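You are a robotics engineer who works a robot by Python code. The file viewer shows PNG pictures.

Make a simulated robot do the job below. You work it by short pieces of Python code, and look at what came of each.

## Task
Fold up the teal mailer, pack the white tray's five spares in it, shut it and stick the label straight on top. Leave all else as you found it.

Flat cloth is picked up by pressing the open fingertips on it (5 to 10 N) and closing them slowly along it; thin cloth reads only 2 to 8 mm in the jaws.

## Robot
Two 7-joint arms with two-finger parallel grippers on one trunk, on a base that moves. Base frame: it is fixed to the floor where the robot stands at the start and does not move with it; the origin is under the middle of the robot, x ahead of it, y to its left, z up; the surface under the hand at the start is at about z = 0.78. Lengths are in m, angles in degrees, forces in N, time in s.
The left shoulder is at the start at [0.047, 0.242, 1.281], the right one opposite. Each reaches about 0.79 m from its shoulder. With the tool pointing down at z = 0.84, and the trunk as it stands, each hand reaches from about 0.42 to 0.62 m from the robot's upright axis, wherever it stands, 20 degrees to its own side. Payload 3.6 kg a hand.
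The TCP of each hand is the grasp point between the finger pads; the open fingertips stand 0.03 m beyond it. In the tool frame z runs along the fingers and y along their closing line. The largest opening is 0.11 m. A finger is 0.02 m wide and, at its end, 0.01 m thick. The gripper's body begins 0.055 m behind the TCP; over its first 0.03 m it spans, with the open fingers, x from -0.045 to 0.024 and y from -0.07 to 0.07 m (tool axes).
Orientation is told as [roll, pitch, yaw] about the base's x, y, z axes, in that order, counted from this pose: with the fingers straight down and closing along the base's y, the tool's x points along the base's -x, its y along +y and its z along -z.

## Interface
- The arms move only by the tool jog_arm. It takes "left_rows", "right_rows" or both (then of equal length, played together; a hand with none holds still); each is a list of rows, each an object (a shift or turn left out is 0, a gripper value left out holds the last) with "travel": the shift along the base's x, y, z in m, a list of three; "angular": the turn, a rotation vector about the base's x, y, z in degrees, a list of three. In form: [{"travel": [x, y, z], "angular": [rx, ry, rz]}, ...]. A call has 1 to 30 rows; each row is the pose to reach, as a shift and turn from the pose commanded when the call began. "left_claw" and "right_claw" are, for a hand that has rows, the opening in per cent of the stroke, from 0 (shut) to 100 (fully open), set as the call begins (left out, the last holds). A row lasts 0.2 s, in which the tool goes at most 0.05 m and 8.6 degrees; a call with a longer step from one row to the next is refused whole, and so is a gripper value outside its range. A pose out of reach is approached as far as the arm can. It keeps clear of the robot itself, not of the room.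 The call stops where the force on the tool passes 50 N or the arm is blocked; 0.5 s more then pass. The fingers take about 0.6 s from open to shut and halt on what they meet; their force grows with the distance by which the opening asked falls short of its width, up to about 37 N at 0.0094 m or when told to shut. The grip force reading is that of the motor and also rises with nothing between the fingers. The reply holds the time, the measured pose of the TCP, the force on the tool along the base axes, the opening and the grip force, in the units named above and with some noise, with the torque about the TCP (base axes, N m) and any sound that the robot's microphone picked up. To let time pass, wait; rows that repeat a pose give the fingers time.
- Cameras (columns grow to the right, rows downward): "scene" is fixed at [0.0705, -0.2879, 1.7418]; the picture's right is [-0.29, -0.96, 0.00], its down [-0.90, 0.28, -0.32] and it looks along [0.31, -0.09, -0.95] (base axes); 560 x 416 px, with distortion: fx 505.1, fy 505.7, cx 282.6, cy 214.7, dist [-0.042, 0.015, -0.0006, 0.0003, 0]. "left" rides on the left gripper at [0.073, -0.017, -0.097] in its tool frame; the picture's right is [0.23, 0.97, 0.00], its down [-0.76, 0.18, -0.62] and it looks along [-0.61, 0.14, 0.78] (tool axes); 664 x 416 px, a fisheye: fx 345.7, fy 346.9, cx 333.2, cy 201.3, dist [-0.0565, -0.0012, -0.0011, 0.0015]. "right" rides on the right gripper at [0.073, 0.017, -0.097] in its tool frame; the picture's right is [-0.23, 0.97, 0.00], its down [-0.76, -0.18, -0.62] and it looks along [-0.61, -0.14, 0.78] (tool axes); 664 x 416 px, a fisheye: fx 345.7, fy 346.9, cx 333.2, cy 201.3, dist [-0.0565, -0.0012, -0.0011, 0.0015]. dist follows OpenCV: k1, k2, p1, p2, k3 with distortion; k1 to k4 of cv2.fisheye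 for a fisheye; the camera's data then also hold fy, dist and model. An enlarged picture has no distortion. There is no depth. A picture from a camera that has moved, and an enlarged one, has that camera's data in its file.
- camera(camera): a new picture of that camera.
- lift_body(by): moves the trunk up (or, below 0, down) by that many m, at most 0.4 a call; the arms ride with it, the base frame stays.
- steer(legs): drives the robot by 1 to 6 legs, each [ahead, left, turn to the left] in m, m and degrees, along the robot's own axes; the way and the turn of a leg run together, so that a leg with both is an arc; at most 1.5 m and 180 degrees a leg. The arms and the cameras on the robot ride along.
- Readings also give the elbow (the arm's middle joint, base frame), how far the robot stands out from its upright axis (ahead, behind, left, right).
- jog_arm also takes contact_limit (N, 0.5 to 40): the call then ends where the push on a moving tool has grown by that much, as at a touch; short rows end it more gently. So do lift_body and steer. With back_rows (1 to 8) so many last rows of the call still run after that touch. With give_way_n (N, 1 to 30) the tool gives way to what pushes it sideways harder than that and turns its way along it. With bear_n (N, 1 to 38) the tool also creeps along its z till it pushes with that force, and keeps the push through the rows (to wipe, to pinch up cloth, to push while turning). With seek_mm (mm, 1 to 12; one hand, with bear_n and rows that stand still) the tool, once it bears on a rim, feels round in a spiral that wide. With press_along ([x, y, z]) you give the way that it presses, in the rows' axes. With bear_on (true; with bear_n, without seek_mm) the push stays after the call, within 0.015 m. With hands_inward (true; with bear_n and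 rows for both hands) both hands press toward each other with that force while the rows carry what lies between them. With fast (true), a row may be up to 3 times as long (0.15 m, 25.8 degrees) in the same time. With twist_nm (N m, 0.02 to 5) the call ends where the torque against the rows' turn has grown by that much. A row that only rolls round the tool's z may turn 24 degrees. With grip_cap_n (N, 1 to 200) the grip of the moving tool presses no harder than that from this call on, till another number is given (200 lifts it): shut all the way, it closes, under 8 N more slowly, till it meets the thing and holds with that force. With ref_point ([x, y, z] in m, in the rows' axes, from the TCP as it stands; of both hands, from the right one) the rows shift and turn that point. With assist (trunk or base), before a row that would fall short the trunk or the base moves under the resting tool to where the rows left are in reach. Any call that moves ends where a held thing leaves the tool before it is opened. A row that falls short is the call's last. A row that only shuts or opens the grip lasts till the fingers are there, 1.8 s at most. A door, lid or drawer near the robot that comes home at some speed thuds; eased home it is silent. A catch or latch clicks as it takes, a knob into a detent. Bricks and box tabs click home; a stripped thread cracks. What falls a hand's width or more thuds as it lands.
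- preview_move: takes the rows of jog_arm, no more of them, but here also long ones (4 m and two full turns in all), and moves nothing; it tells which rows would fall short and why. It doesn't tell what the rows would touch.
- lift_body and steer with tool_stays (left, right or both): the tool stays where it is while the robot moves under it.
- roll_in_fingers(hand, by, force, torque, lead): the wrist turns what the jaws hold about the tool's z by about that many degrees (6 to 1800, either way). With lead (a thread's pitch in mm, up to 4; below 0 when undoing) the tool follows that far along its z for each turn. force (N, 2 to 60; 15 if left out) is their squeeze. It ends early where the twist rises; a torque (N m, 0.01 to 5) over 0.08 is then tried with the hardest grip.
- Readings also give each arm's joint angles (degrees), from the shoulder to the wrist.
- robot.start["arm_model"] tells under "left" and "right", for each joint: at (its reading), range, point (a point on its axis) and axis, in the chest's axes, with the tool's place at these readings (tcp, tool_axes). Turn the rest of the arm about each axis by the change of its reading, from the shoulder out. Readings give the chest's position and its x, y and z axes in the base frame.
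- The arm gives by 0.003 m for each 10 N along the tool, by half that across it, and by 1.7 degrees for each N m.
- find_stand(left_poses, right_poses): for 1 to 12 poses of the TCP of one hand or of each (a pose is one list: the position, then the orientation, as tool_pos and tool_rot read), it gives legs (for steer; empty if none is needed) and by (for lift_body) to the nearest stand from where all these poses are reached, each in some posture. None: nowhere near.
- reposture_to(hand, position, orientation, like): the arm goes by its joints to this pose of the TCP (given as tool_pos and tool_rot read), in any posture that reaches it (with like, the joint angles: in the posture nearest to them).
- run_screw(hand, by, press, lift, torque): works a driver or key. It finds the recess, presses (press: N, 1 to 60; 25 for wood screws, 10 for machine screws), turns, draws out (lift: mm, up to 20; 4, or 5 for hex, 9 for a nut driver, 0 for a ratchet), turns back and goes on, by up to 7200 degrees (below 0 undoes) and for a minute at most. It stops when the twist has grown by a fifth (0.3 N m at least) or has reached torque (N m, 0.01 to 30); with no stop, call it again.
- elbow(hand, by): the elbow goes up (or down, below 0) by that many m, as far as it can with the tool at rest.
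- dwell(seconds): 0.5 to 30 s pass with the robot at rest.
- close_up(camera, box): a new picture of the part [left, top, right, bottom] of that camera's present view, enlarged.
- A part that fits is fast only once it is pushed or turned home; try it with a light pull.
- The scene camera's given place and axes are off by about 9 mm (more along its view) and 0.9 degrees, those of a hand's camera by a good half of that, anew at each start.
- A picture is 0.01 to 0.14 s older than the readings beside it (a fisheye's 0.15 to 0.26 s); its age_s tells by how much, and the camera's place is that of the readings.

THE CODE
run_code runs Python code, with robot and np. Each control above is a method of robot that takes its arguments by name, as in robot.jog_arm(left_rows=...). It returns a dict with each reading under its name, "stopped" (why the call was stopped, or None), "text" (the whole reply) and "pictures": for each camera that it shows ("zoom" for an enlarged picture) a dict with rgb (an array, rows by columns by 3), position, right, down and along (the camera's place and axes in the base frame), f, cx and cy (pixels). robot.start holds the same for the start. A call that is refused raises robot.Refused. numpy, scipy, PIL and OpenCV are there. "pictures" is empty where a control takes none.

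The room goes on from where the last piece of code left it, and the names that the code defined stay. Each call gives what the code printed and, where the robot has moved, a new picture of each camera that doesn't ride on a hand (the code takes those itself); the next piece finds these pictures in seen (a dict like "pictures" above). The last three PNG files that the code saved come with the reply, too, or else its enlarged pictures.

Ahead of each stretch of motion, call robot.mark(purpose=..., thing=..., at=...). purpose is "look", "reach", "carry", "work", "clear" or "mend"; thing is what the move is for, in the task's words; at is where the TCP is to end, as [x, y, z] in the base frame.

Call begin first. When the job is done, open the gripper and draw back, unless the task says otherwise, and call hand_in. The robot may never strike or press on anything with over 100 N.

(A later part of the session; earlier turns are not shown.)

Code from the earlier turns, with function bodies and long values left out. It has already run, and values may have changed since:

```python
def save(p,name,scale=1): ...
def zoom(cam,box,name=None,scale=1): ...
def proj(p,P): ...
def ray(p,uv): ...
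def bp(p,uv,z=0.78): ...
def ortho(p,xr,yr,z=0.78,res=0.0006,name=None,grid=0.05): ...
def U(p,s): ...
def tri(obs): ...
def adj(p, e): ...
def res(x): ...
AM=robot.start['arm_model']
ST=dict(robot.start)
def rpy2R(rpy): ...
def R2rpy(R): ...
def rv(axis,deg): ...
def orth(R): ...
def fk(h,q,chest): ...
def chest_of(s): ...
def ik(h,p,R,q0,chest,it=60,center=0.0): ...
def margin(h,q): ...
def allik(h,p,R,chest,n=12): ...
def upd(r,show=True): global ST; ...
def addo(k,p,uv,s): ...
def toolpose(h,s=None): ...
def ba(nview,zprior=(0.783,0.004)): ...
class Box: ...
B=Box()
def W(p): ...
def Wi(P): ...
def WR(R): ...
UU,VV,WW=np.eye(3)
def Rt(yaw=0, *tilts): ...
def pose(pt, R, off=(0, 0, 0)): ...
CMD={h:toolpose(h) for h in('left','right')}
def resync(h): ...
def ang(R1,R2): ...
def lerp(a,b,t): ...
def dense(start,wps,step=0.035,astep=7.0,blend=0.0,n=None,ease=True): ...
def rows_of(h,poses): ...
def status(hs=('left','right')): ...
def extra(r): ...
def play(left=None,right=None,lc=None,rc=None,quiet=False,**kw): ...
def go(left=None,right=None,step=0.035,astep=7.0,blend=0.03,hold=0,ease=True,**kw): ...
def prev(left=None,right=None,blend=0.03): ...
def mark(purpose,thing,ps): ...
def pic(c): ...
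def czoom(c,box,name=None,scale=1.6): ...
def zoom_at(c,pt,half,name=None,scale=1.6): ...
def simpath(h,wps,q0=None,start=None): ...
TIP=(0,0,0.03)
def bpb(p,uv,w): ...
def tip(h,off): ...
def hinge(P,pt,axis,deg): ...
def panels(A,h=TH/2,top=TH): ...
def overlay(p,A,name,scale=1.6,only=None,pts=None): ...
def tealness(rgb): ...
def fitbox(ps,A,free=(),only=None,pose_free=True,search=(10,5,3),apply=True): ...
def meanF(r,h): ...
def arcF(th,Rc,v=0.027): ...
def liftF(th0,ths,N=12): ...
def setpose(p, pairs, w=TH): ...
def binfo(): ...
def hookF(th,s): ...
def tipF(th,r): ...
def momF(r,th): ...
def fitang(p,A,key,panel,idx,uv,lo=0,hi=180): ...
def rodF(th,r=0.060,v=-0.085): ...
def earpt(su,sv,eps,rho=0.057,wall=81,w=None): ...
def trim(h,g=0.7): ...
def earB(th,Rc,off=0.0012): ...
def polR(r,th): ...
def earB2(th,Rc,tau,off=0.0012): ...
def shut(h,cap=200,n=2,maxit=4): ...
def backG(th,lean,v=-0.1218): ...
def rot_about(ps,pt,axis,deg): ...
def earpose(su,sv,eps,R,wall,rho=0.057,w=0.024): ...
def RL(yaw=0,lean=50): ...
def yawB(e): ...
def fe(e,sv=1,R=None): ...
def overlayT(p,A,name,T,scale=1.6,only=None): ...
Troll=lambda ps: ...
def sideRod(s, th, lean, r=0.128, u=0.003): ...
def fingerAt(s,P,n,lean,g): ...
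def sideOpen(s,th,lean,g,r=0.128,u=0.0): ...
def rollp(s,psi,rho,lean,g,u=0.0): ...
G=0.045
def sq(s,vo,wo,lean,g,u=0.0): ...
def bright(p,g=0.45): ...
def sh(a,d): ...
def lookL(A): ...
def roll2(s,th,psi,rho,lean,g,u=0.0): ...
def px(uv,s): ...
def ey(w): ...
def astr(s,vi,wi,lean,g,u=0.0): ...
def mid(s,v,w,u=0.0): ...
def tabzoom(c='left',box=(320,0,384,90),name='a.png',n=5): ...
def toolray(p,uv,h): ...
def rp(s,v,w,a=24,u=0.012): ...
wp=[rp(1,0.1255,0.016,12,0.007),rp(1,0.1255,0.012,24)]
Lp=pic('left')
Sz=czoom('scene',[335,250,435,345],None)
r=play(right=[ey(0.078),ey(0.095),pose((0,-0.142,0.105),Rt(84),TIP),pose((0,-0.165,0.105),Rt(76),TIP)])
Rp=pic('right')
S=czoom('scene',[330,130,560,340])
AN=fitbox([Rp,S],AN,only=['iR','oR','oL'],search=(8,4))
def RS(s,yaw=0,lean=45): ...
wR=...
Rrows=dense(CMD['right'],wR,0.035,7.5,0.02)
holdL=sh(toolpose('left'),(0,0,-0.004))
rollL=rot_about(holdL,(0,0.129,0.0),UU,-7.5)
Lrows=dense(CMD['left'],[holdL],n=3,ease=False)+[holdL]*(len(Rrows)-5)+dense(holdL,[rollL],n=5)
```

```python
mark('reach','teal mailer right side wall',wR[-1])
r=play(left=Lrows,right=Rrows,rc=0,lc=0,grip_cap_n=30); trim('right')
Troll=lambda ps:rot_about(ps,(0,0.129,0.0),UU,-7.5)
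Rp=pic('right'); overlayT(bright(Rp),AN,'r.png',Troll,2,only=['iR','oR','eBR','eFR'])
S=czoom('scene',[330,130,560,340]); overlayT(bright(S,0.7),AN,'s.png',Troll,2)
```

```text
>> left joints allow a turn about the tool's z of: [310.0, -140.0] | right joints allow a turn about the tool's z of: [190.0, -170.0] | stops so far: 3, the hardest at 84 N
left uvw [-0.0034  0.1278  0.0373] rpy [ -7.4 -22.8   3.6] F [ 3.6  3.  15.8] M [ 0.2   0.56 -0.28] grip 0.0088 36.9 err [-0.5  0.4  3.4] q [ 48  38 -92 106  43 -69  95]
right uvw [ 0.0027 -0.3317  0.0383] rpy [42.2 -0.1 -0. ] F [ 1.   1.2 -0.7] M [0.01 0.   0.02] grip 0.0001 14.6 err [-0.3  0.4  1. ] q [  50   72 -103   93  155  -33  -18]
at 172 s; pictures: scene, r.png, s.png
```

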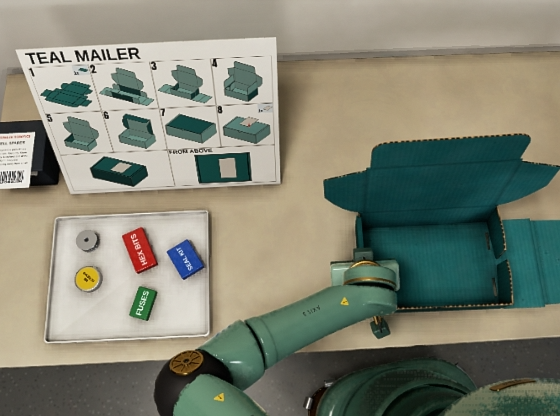

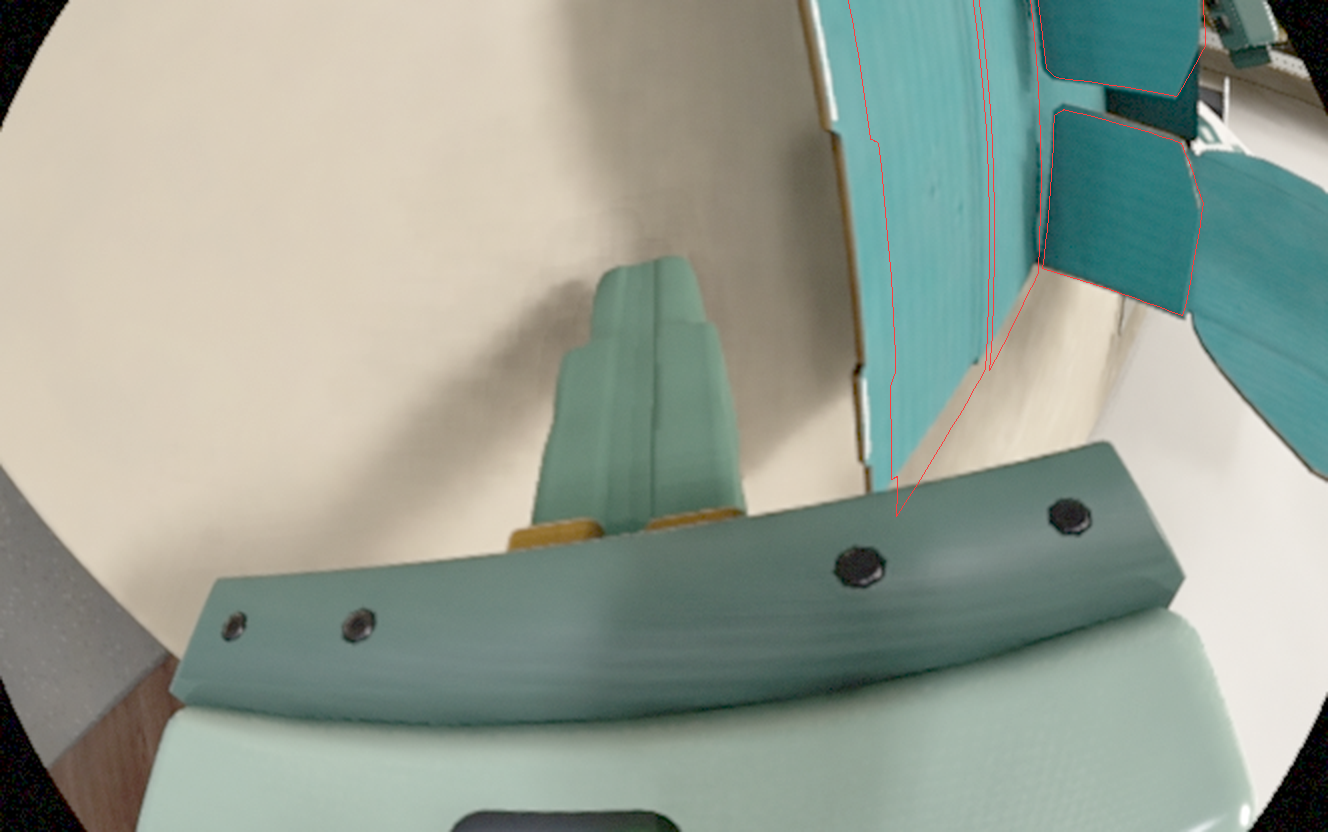

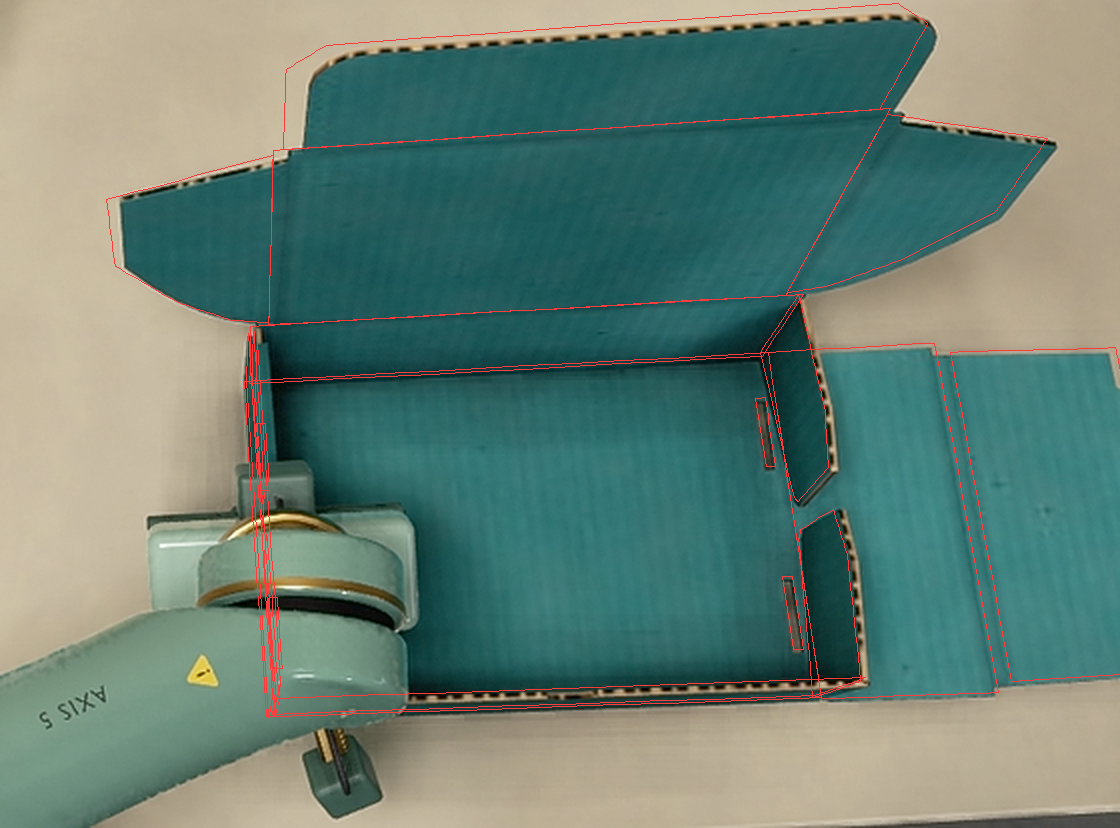

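```python
print(np.array(AM['right']['range']))
ins=pose((0.003,-0.268,0.013),RS(-1),TIP)
path=[ins,sideRod(-1,19,50),sideRod(-1,28,52),sideRod(-1,38,52),sideRod(-1,47,50),sideRod(-1,55,48),sideOpen(-1,75,35,G),sideOpen(-1,90,27,G),rollp(-1,40,0.046,22,G),astr(-1,0.09,0.052,0,G),rp(-1,0.1236,0.01)]
for i in (1,2,3,4,6,8,10,11): simpath('right',path[:i])
prev(right=path[:6],blend=0.0); prev(right=path,blend=0.0)
```

```text
[[ -66.  170.]
 [ -23.  147.]
 [-147.  147.]
 [   2.  144.]
 [-164.  164.]
 [-164.  164.]
 [-172.  172.]]
right end q [ 27.  67. -73.  94. 137. -36.  -2.] worst err 0.0000 min margin 20 elbow [-0.15 -0.55  0.37]
right end q [ 11.  63. -51.  92. 135. -46.  -0.] worst err 0.0000 min margin 19 elbow [-0.18 -0.55  0.35]
right end q [ 10.  65. -49.  96. 136. -46.   2.] worst err 0.0000 min margin 20 elbow [-0.19 -0.56  0.36]
right end q [  8.  66. -45. 103. 130. -45.  10.] worst err 0.0000 min margin 20 elbow [-0.19 -0.56  0.36]
right end q [ 12.  67. -46. 112. 113. -44.  31.] worst err 0.0000 min margin 20 elbow [-0.18 -0.56  0.37]
right end q [ 33.  57. -60. 124.  82. -72.  87.] worst err 0.0000 min margin 20 elbow [-0.12 -0.52  0.35]
right end q [  47.   32.  -79.  108.   82. -106.  117.] worst err 0.0000 min margin 20 elbow [-0.05 -0.4   0.31]
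right end q [  28.   31.  -74.  111.   39. -102.  117.] worst err 0.0000 min margin 20 elbow [-0.13 -0.41  0.25]
preview: every row is in reach
preview: every row is in reach
at 172 s; pictures: scene
```

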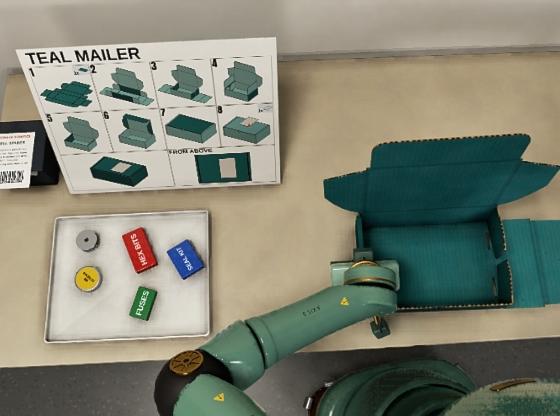

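```python
R1_=dense(CMD['right'],[ins],0.016,ease=False)
R2_=dense(ins,[sideRod(-1,19,50)],n=5,ease=False)
R3_=dense(R2_[-1],path[2:6],0.015,blend=0.0,ease=False)
L_=[CMD['left']]*len(R1_)+dense(CMD['left'],[sh(holdL,(0,0,-0.001))],n=5,ease=False)
mark('work','teal mailer right side wall',path[5])
r=play(left=L_,right=R1_+R2_+R3_)
AN['oR']=55
Rp=pic('right'); overlay(bright(Rp),AN,'r.png',2,only=['iR','oR','eBR','eFR'])
S=czoom('scene',[330,130,560,340]); overlay(bright(S,0.7),AN,'s.png',2)
```

```text
>> left joints allow a turn about the tool's z of: [310.0, -130.0] | right joints allow a turn about the tool's z of: [190.0, -200.0] | stops so far: 3, the hardest at 84 N
left uvw [-0.004   0.1242  0.037 ] rpy [  0.  -23.1   0.8] F [ 0.2  3.2 21.2] M [-0.1   0.51 -0.28] grip 0.0088 36.9 err [-1.1  1.3  4.6] q [ 49  35 -94 106  44 -80 100]
right uvw [ 0.002  -0.231   0.1168] rpy [47.9  0.1 -0.2] F [ 0.1 -1.  -0.9] M [-0.04 -0.07  0.01] grip 0.0001 15.3 err [-1.  -0.7 -1.3] q [ 44  73 -85 113 123 -30  20]
at 176 s; pictures: scene, r.png, s.png
```

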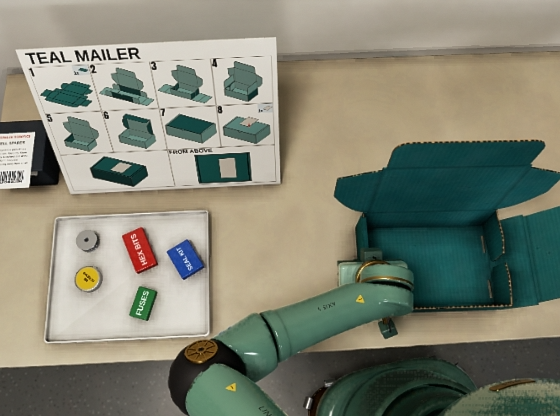

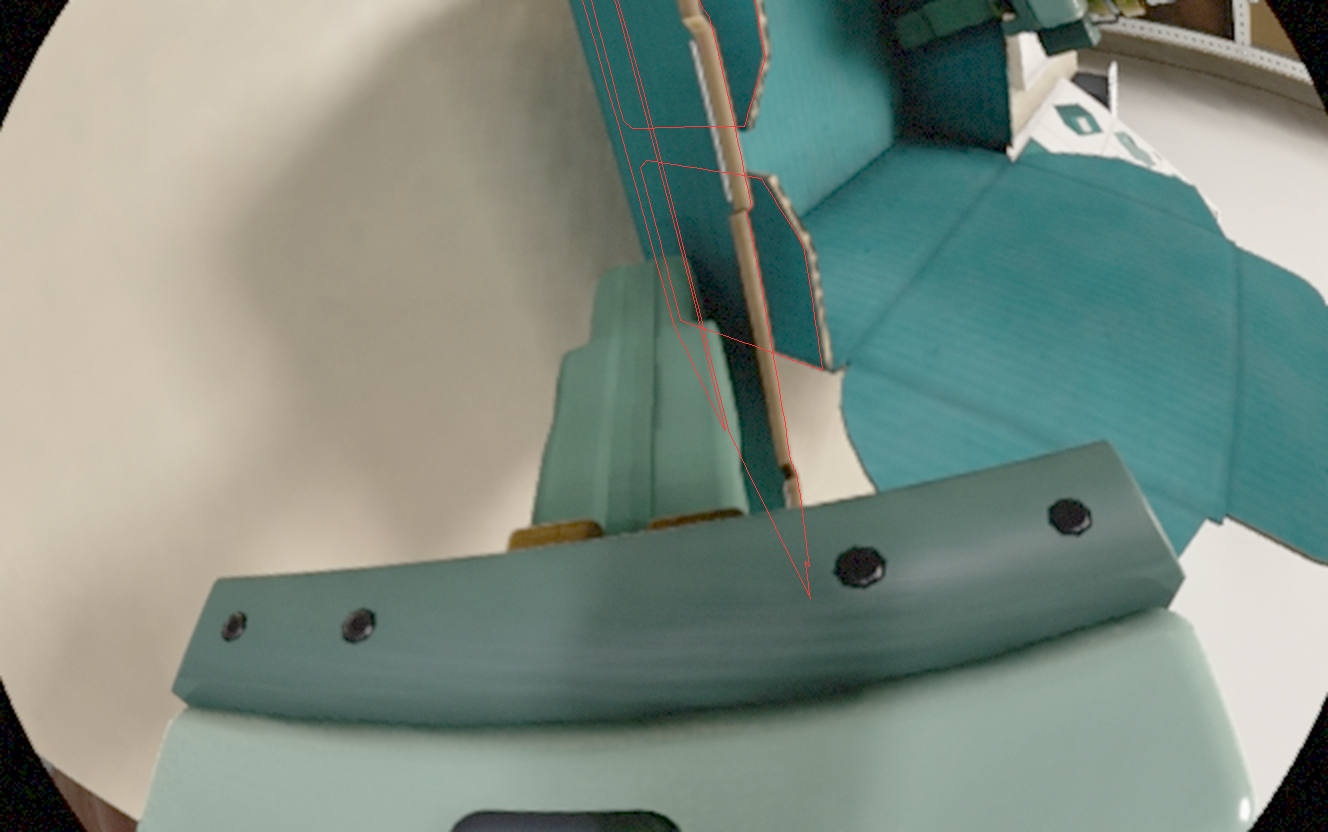

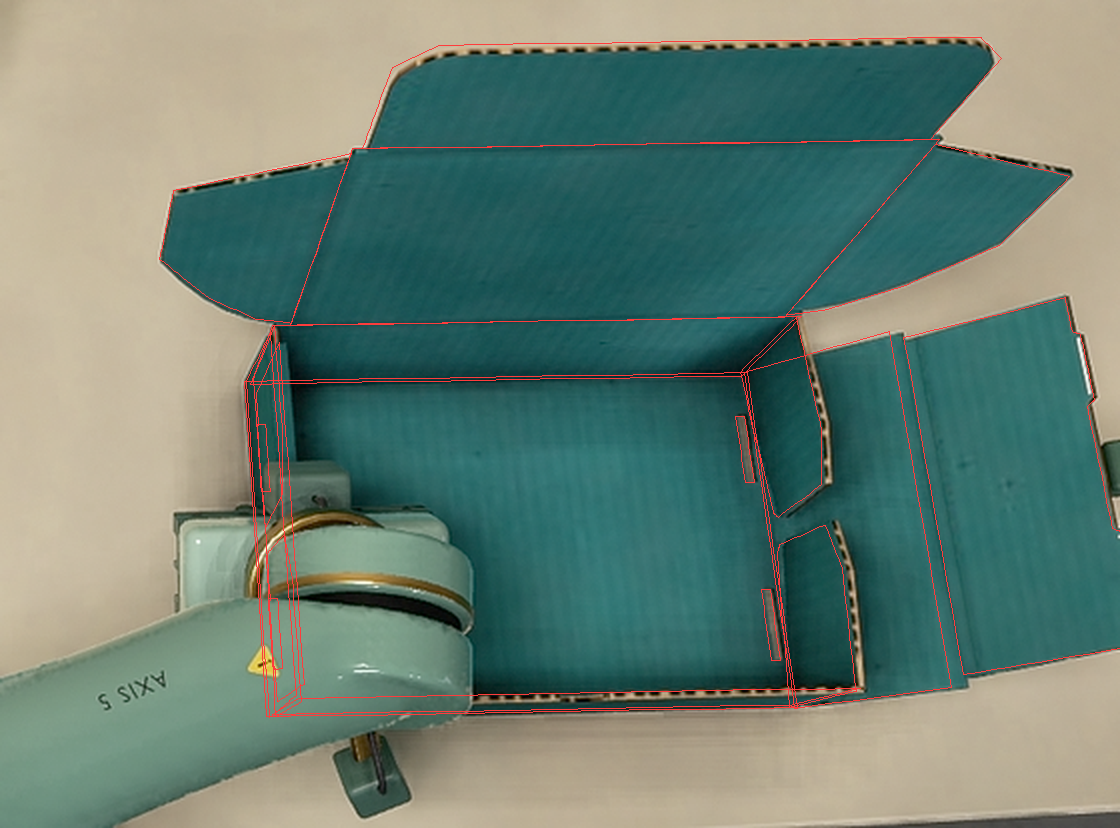

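```python
wp=[sideOpen(-1,75,35,G),sideOpen(-1,90,27,G),rollp(-1,20,0.046,24,G),rollp(-1,40,0.046,22,G),roll2(-1,88,57,0.044,19,G),roll2(-1,86,73,0.042,15,G)]
mark('work','teal mailer right side wall',wp[-1])
P=[sideOpen(-1,60,46,G)]+dense(sideOpen(-1,60,46,G),wp,step=0.014,blend=0.005)
r=play(right=P,rc=G/0.11*100); status(['left'])
print(tip('right',(0,G/2,0.03)),tip('right',(0,-G/2,0.03)))
AN.update(oR=87,sR=70,iR=0)
Rp=pic('right'); overlay(bright(Rp),AN,'r.png',1.6,only=['iR','oR','eBR','eFR'])
S=czoom('scene',[450,220,560,335]); overlay(bright(S,0.7),AN,'s.png',2,only=['iR','oR','eBR','eFR','F'])
Lz=czoom('left',[0,40,110,240]); overlay(bright(Lz,0.6),AN,'l.png',1.5,only=['iR','oR','eBR','eFR'])
```

```text
>> right joints allow a turn about the tool's z of: [60.0, -300.0] | stops so far: 3, the hardest at 84 N
right uvw [-0.0008 -0.132   0.1133] rpy [15.3 -0.2 -0. ] F [-0.1  0.5  4. ] M [ 0.13  0.02 -0.07] grip 0.0447 0.5 err [-0.8 -0.4  0.3] q [ 64  46 -97 119  77 -72 109]
left uvw [-0.0041  0.1241  0.037 ] rpy [  0.1 -23.1   0.8] F [ 0.7  2.4 22. ] M [ 0.    0.57 -0.17] grip 0.0088 37.4 err [-1.2  1.2  4.6] q [ 49  34 -94 106  45 -80 100]
[-0.00070601 -0.10239812  0.09030056] [-0.00066766 -0.1458032   0.07842635]
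at 179 s; pictures: scene, r.png, s.png, l.png
```

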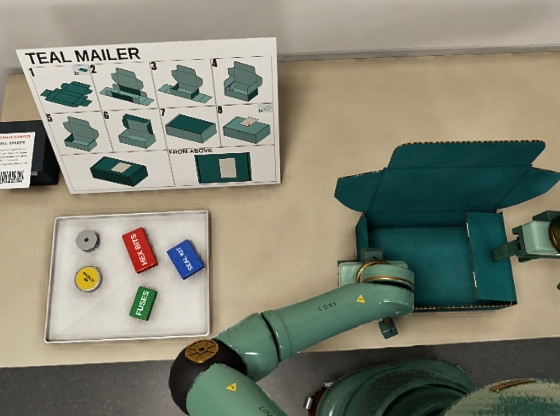

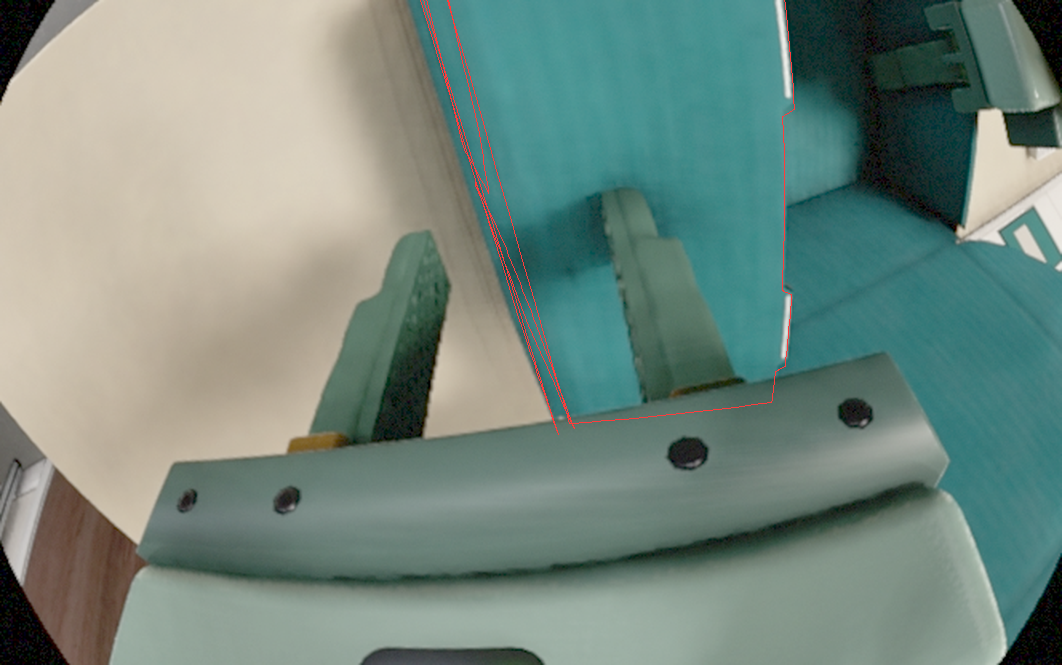

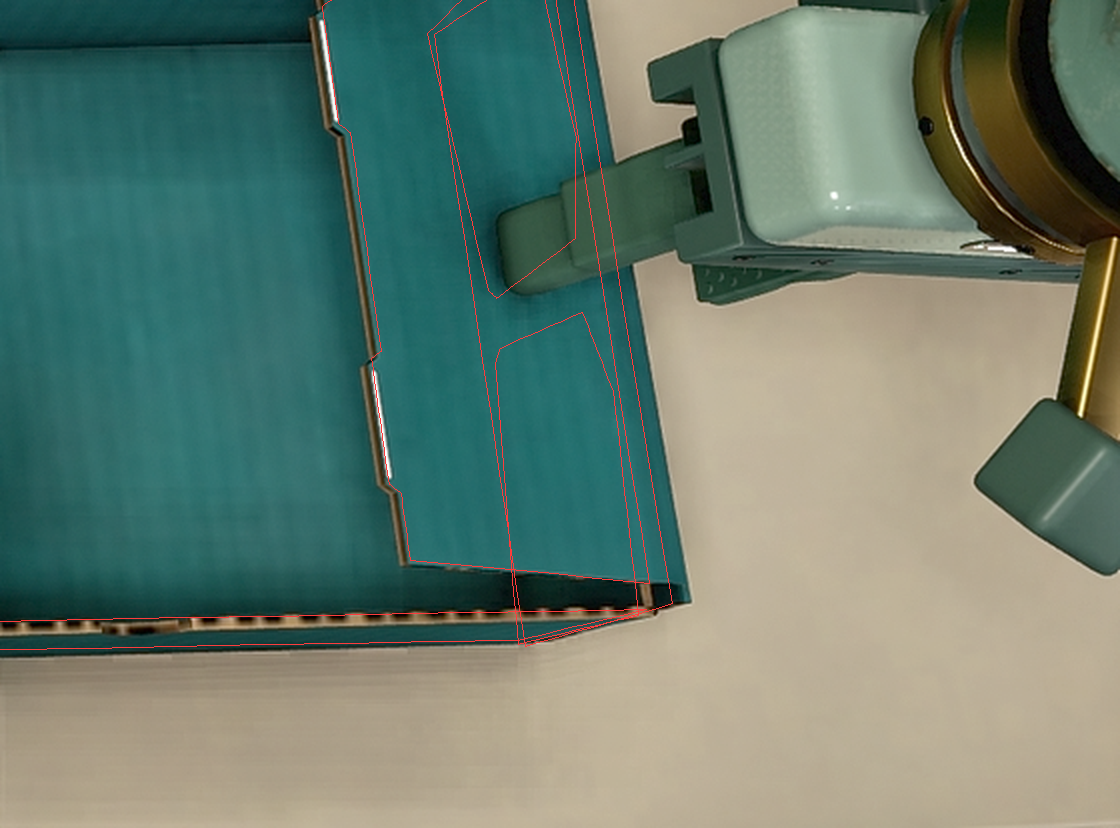

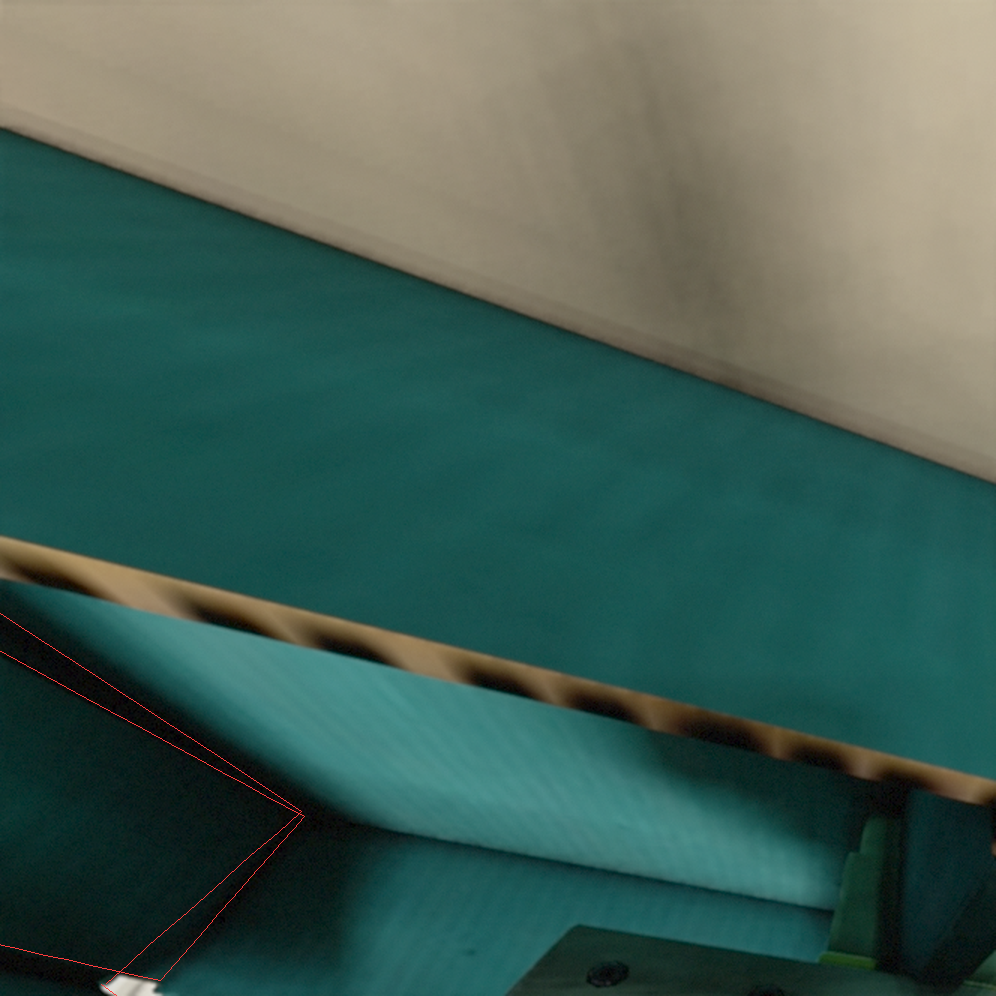

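```python
wp=[roll2(-1,86.5,86,0.041,12,G),astr(-1,0.0895,0.075,8,G),astr(-1,0.0895,0.068,5,G),astr(-1,0.089,0.060,2,G),astr(-1,0.088,0.051,0,G)]
mark('work','teal mailer right side wall',wp[-1])
r=go(right=wp,step=0.006,blend=0.004,contact_limit=28); status(['left'])
AN.update(oR=87,sR=90,iR=40)
Rz=czoom('right',[184,0,514,300]); overlay(bright(Rz),AN,'r.png',1.5,only=['iR','oR'])
S=czoom('scene',[450,220,560,335]); overlay(bright(S,0.7),AN,'s.png',2,only=['iR','oR','eBR','eFR','F'])
```

```text
>> right joints allow a turn about the tool's z of: [50.0, -290.0] | stops so far: 3, the hardest at 84 N
right uvw [ 0.0005 -0.1098  0.0834] rpy [ 0.2 -0.1 -0.1] F [0.6 1.5 3.7] M [ 0.08 -0.06 -0.06] grip 0.0446 0.2 err [0.5 0.7 2.4] q [  66   32 -102  109   83  -88  121]
left uvw [-0.0041  0.1241  0.037 ] rpy [  0.1 -23.1   0.8] F [ 0.5  1.9 22.1] M [ 0.02  0.64 -0.14] grip 0.0088 36.8 err [-1.2  1.2  4.6] q [ 49  34 -94 106  45 -80 100]
at 181 s; pictures: scene, r.png, s.png
```

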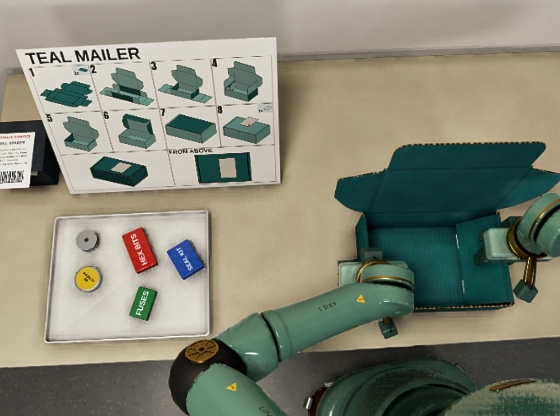

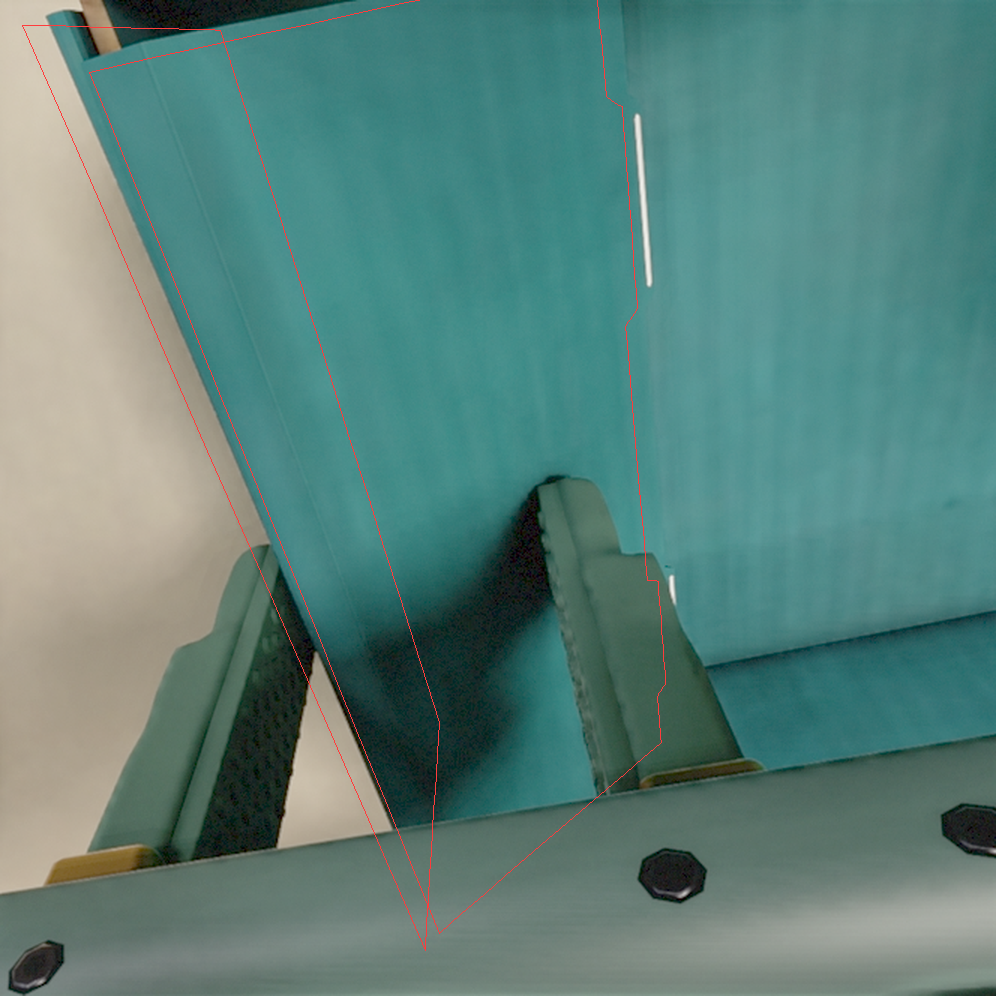

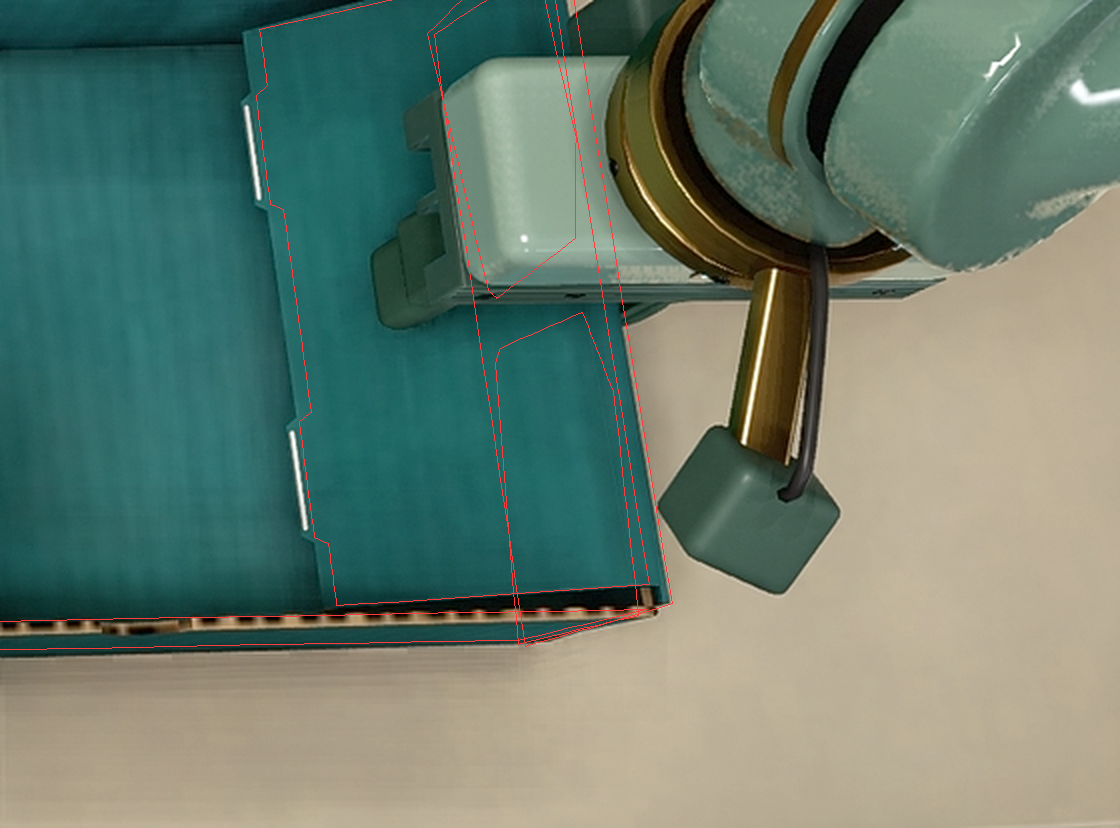

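```python
mark('work','teal mailer right side wall',rp(-1,0.1238,0.024))
ok=True
for g,v,w,a,u in ((0.035,0.1155,0.046,6,0.003),(0.025,0.120,0.039,12,0.006),(0.016,0.1232,0.032,18,0.009)):
    r=play(right=[rp(-1,v,w,a,u)],rc=g/0.1107*100)
    if r['stopped'] or np.linalg.norm(ST['right_force'])>15: ok=False; break
if ok: r=play(right=[rp(-1,0.1238,0.027,24)]*2,rc=0,grip_cap_n=20)
status(['left'])
AN.update(oR=90,sR=90,iR=90)
Rp=pic('right'); save(bright(Rp),'r.png',1.6)
S=czoom('scene',[450,220,560,335]); overlay(bright(S,0.7),AN,'s.png',2,only=['iR','oR','F','slot'])
```

```text
>> right joints allow a turn about the tool's z of: [50.0, -310.0] | stops so far: 3, the hardest at 84 N
right uvw [-0.0014 -0.116   0.0751] rpy [ 0.3 -6.2 -0.2] F [0.3 3.3 0.4] M [ 0.16 -0.02 -0.03] grip 0.0351 0.0 err [-1.3 -0.5 -0.7] q [  65   32 -104  112   74  -89  126]
  >> right joints allow a turn about the tool's z of: [100.0, -320.0] | stops so far: 3, the hardest at 84 N
right uvw [-0.0026 -0.1195  0.0678] rpy [  0.4 -11.9  -0.3] F [-1.9  1.1  1.7] M [0.14 0.04 0.  ] grip 0.0271 1.4 err [-2.4  0.5 -0.5] q [  63   32 -106  113   66  -90  131]
  >> right joints allow a turn about the tool's z of: [100.0, -330.0] | stops so far: 3, the hardest at 84 N
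right uvw [-0.0025 -0.1193  0.0668] rpy [  1.3 -17.7  -0.3] F [-3.   6.8 17.3] M [0.47 0.11 0.1 ] grip 0.021 18.3 err [-2.2  3.9  6.3] q [  61   33 -107  115   58  -93  136]
left uvw [-0.0042  0.1221  0.0362] rpy [ -0.1 -22.9   0.9] F [ 3.5 -2.3 20.5] M [-0.03  0.67 -0.17] grip 0.0088 37.4 err [-1.3 -0.8  3.8] q [ 49  34 -94 106  45 -80 100]
at 183 s; pictures: scene, r.png, s.png
```

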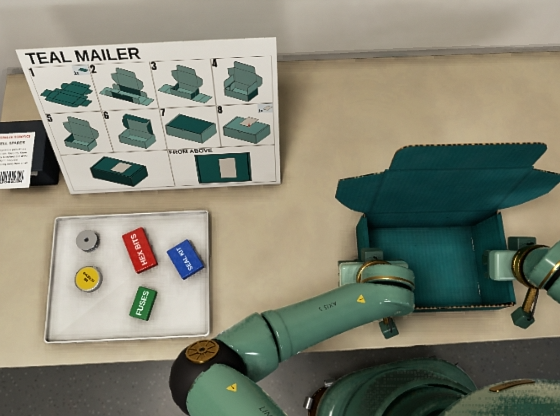

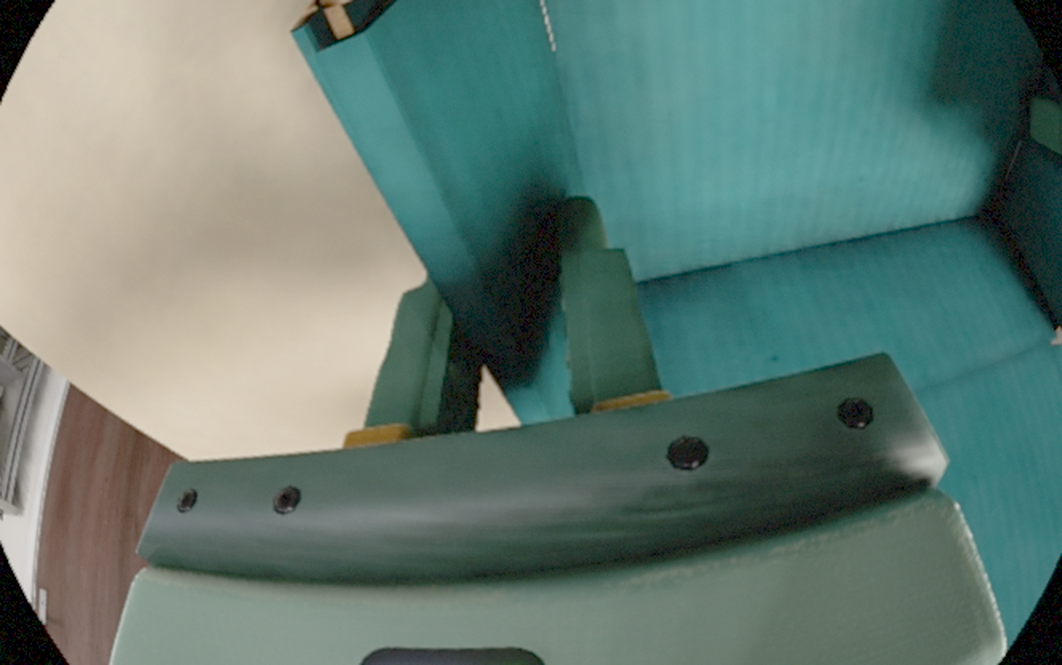

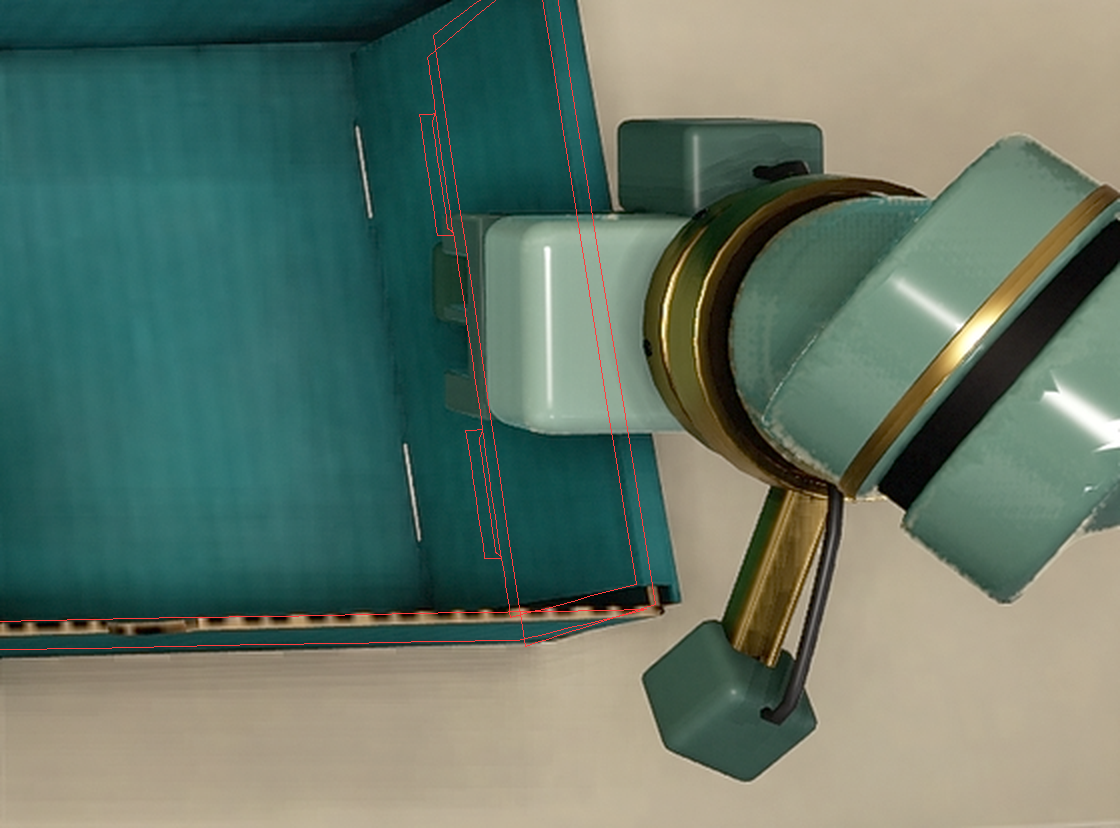

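```python
mark('work','teal mailer right side wall',rp(-1,0.131,0.043,20,0.009))
r=play(right=[rp(-1,0.1225,0.039,18,0.009)],rc=0.026/0.1107*100)
r=play(right=[rp(-1,v,w,a,0.009) for v,w,a in((0.126,0.0415,19),(0.130,0.043,20),(0.134,0.0435,21))]); status(['left'])
print(tip('right',(0,ST['right_grip_width']/2,0.03)))
Rp=pic('right'); save(bright(Rp),'r.png',1.6)
S=czoom('scene',[450,220,560,335]); overlay(bright(S,0.7),AN,'s.png',2,only=['iR','oR','F','slot'])
```

```text
>> right joints allow a turn about the tool's z of: [100.0, -330.0] | stops so far: 3, the hardest at 84 N
right uvw [-0.0025 -0.122   0.0663] rpy [  0.2 -17.8   0.1] F [-0.7  7.8 -1.1] M [0.21 0.   0.  ] grip 0.0267 3.8 err [-2.2  0.5 -1.2] q [  62   32 -108  115   59  -94  136]
  >> right joints allow a turn about the tool's z of: [110.0, -330.0] | stops so far: 3, the hardest at 84 N
right uvw [-0.0024 -0.1294  0.0708] rpy [  1.  -20.8  -0.3] F [-2.  15.3 -3.5] M [0.42 0.02 0.02] grip 0.0275 7.7 err [-0.7  4.6 -0.7] q [  62   34 -108  118   55  -95  139]
left uvw [-0.0039  0.1182  0.0371] rpy [ -1.  -22.7   1.1] F [  0.7 -10.6  18.8] M [-0.35  0.03  0.03] grip 0.0088 36.9 err [-1.  -4.7  4.7] q [ 49  34 -94 106  45 -80 100]
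[ 0.00821159 -0.11516651  0.04298383]
at 185 s; pictures: scene, r.png, s.png
```

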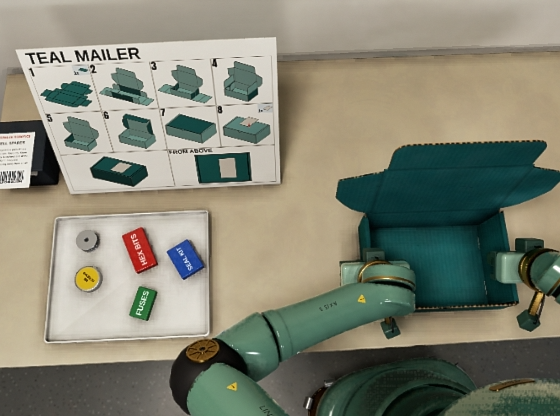

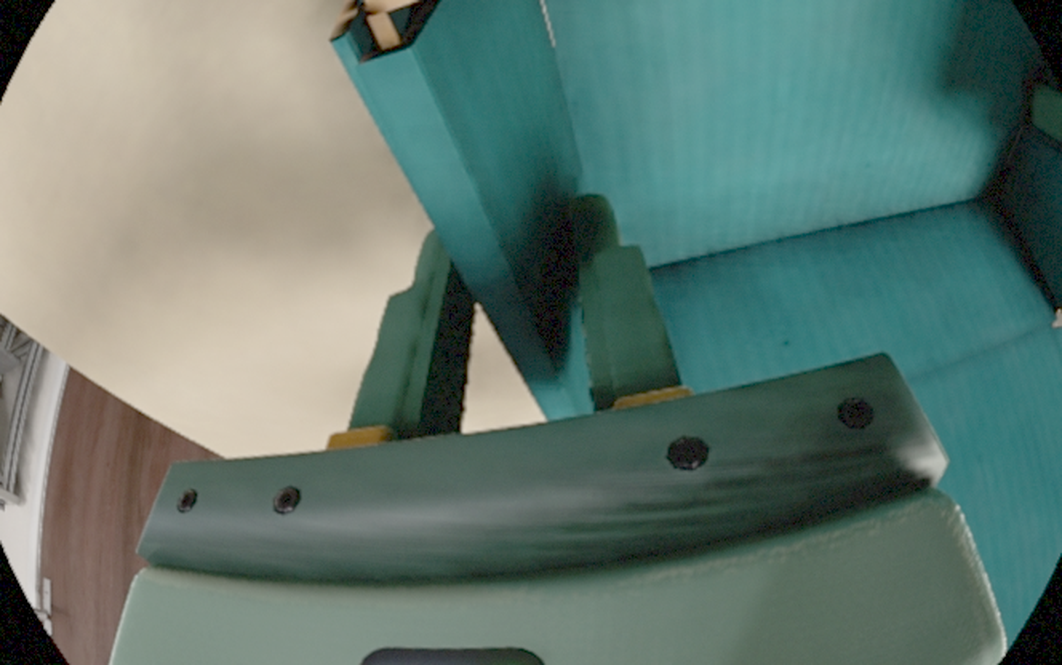

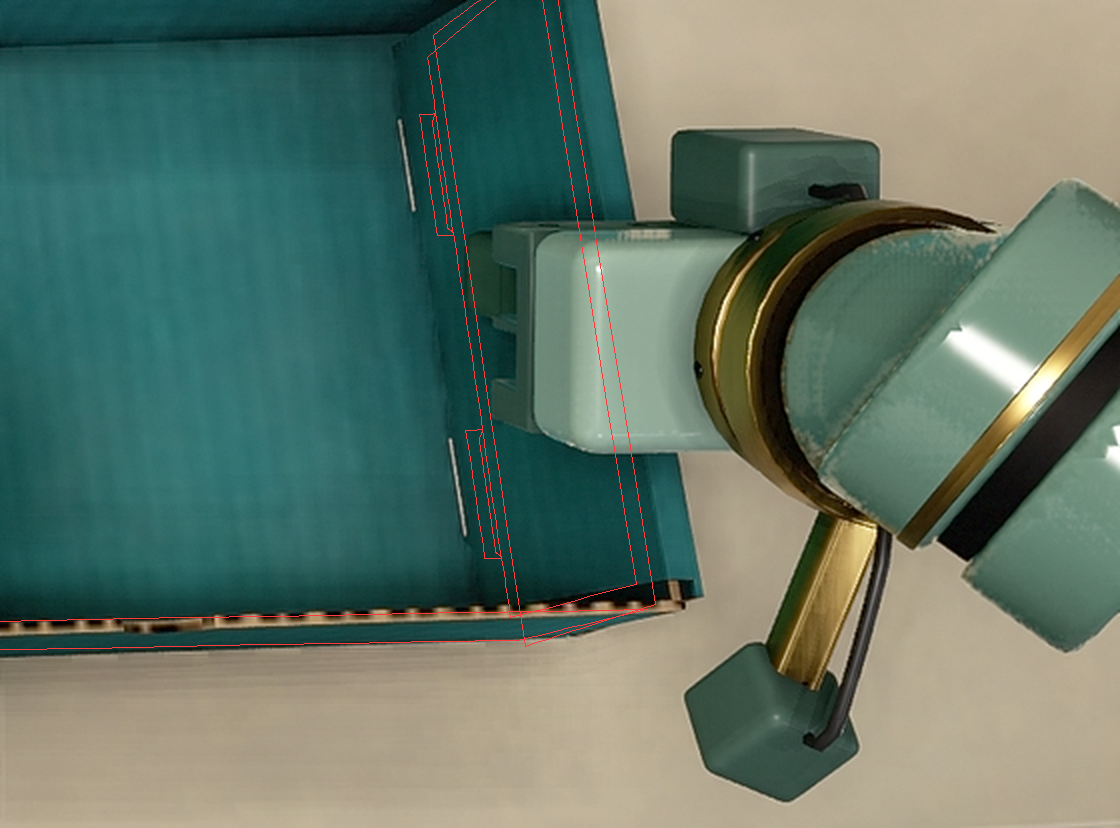

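```python
Rz=czoom('right',[170,0,330,100]); save(bright(Rz,0.7),'r.png',1.6)
Sz=czoom('scene',[490,290,530,320],None); save(bright(Sz,0.6),'b.png',2)
Lz=czoom('left',[0,130,60,260]); save(bright(Lz,0.5),'l.png',1.5)
```

```text
at 185 s; pictures: r.png, b.png, l.png
```

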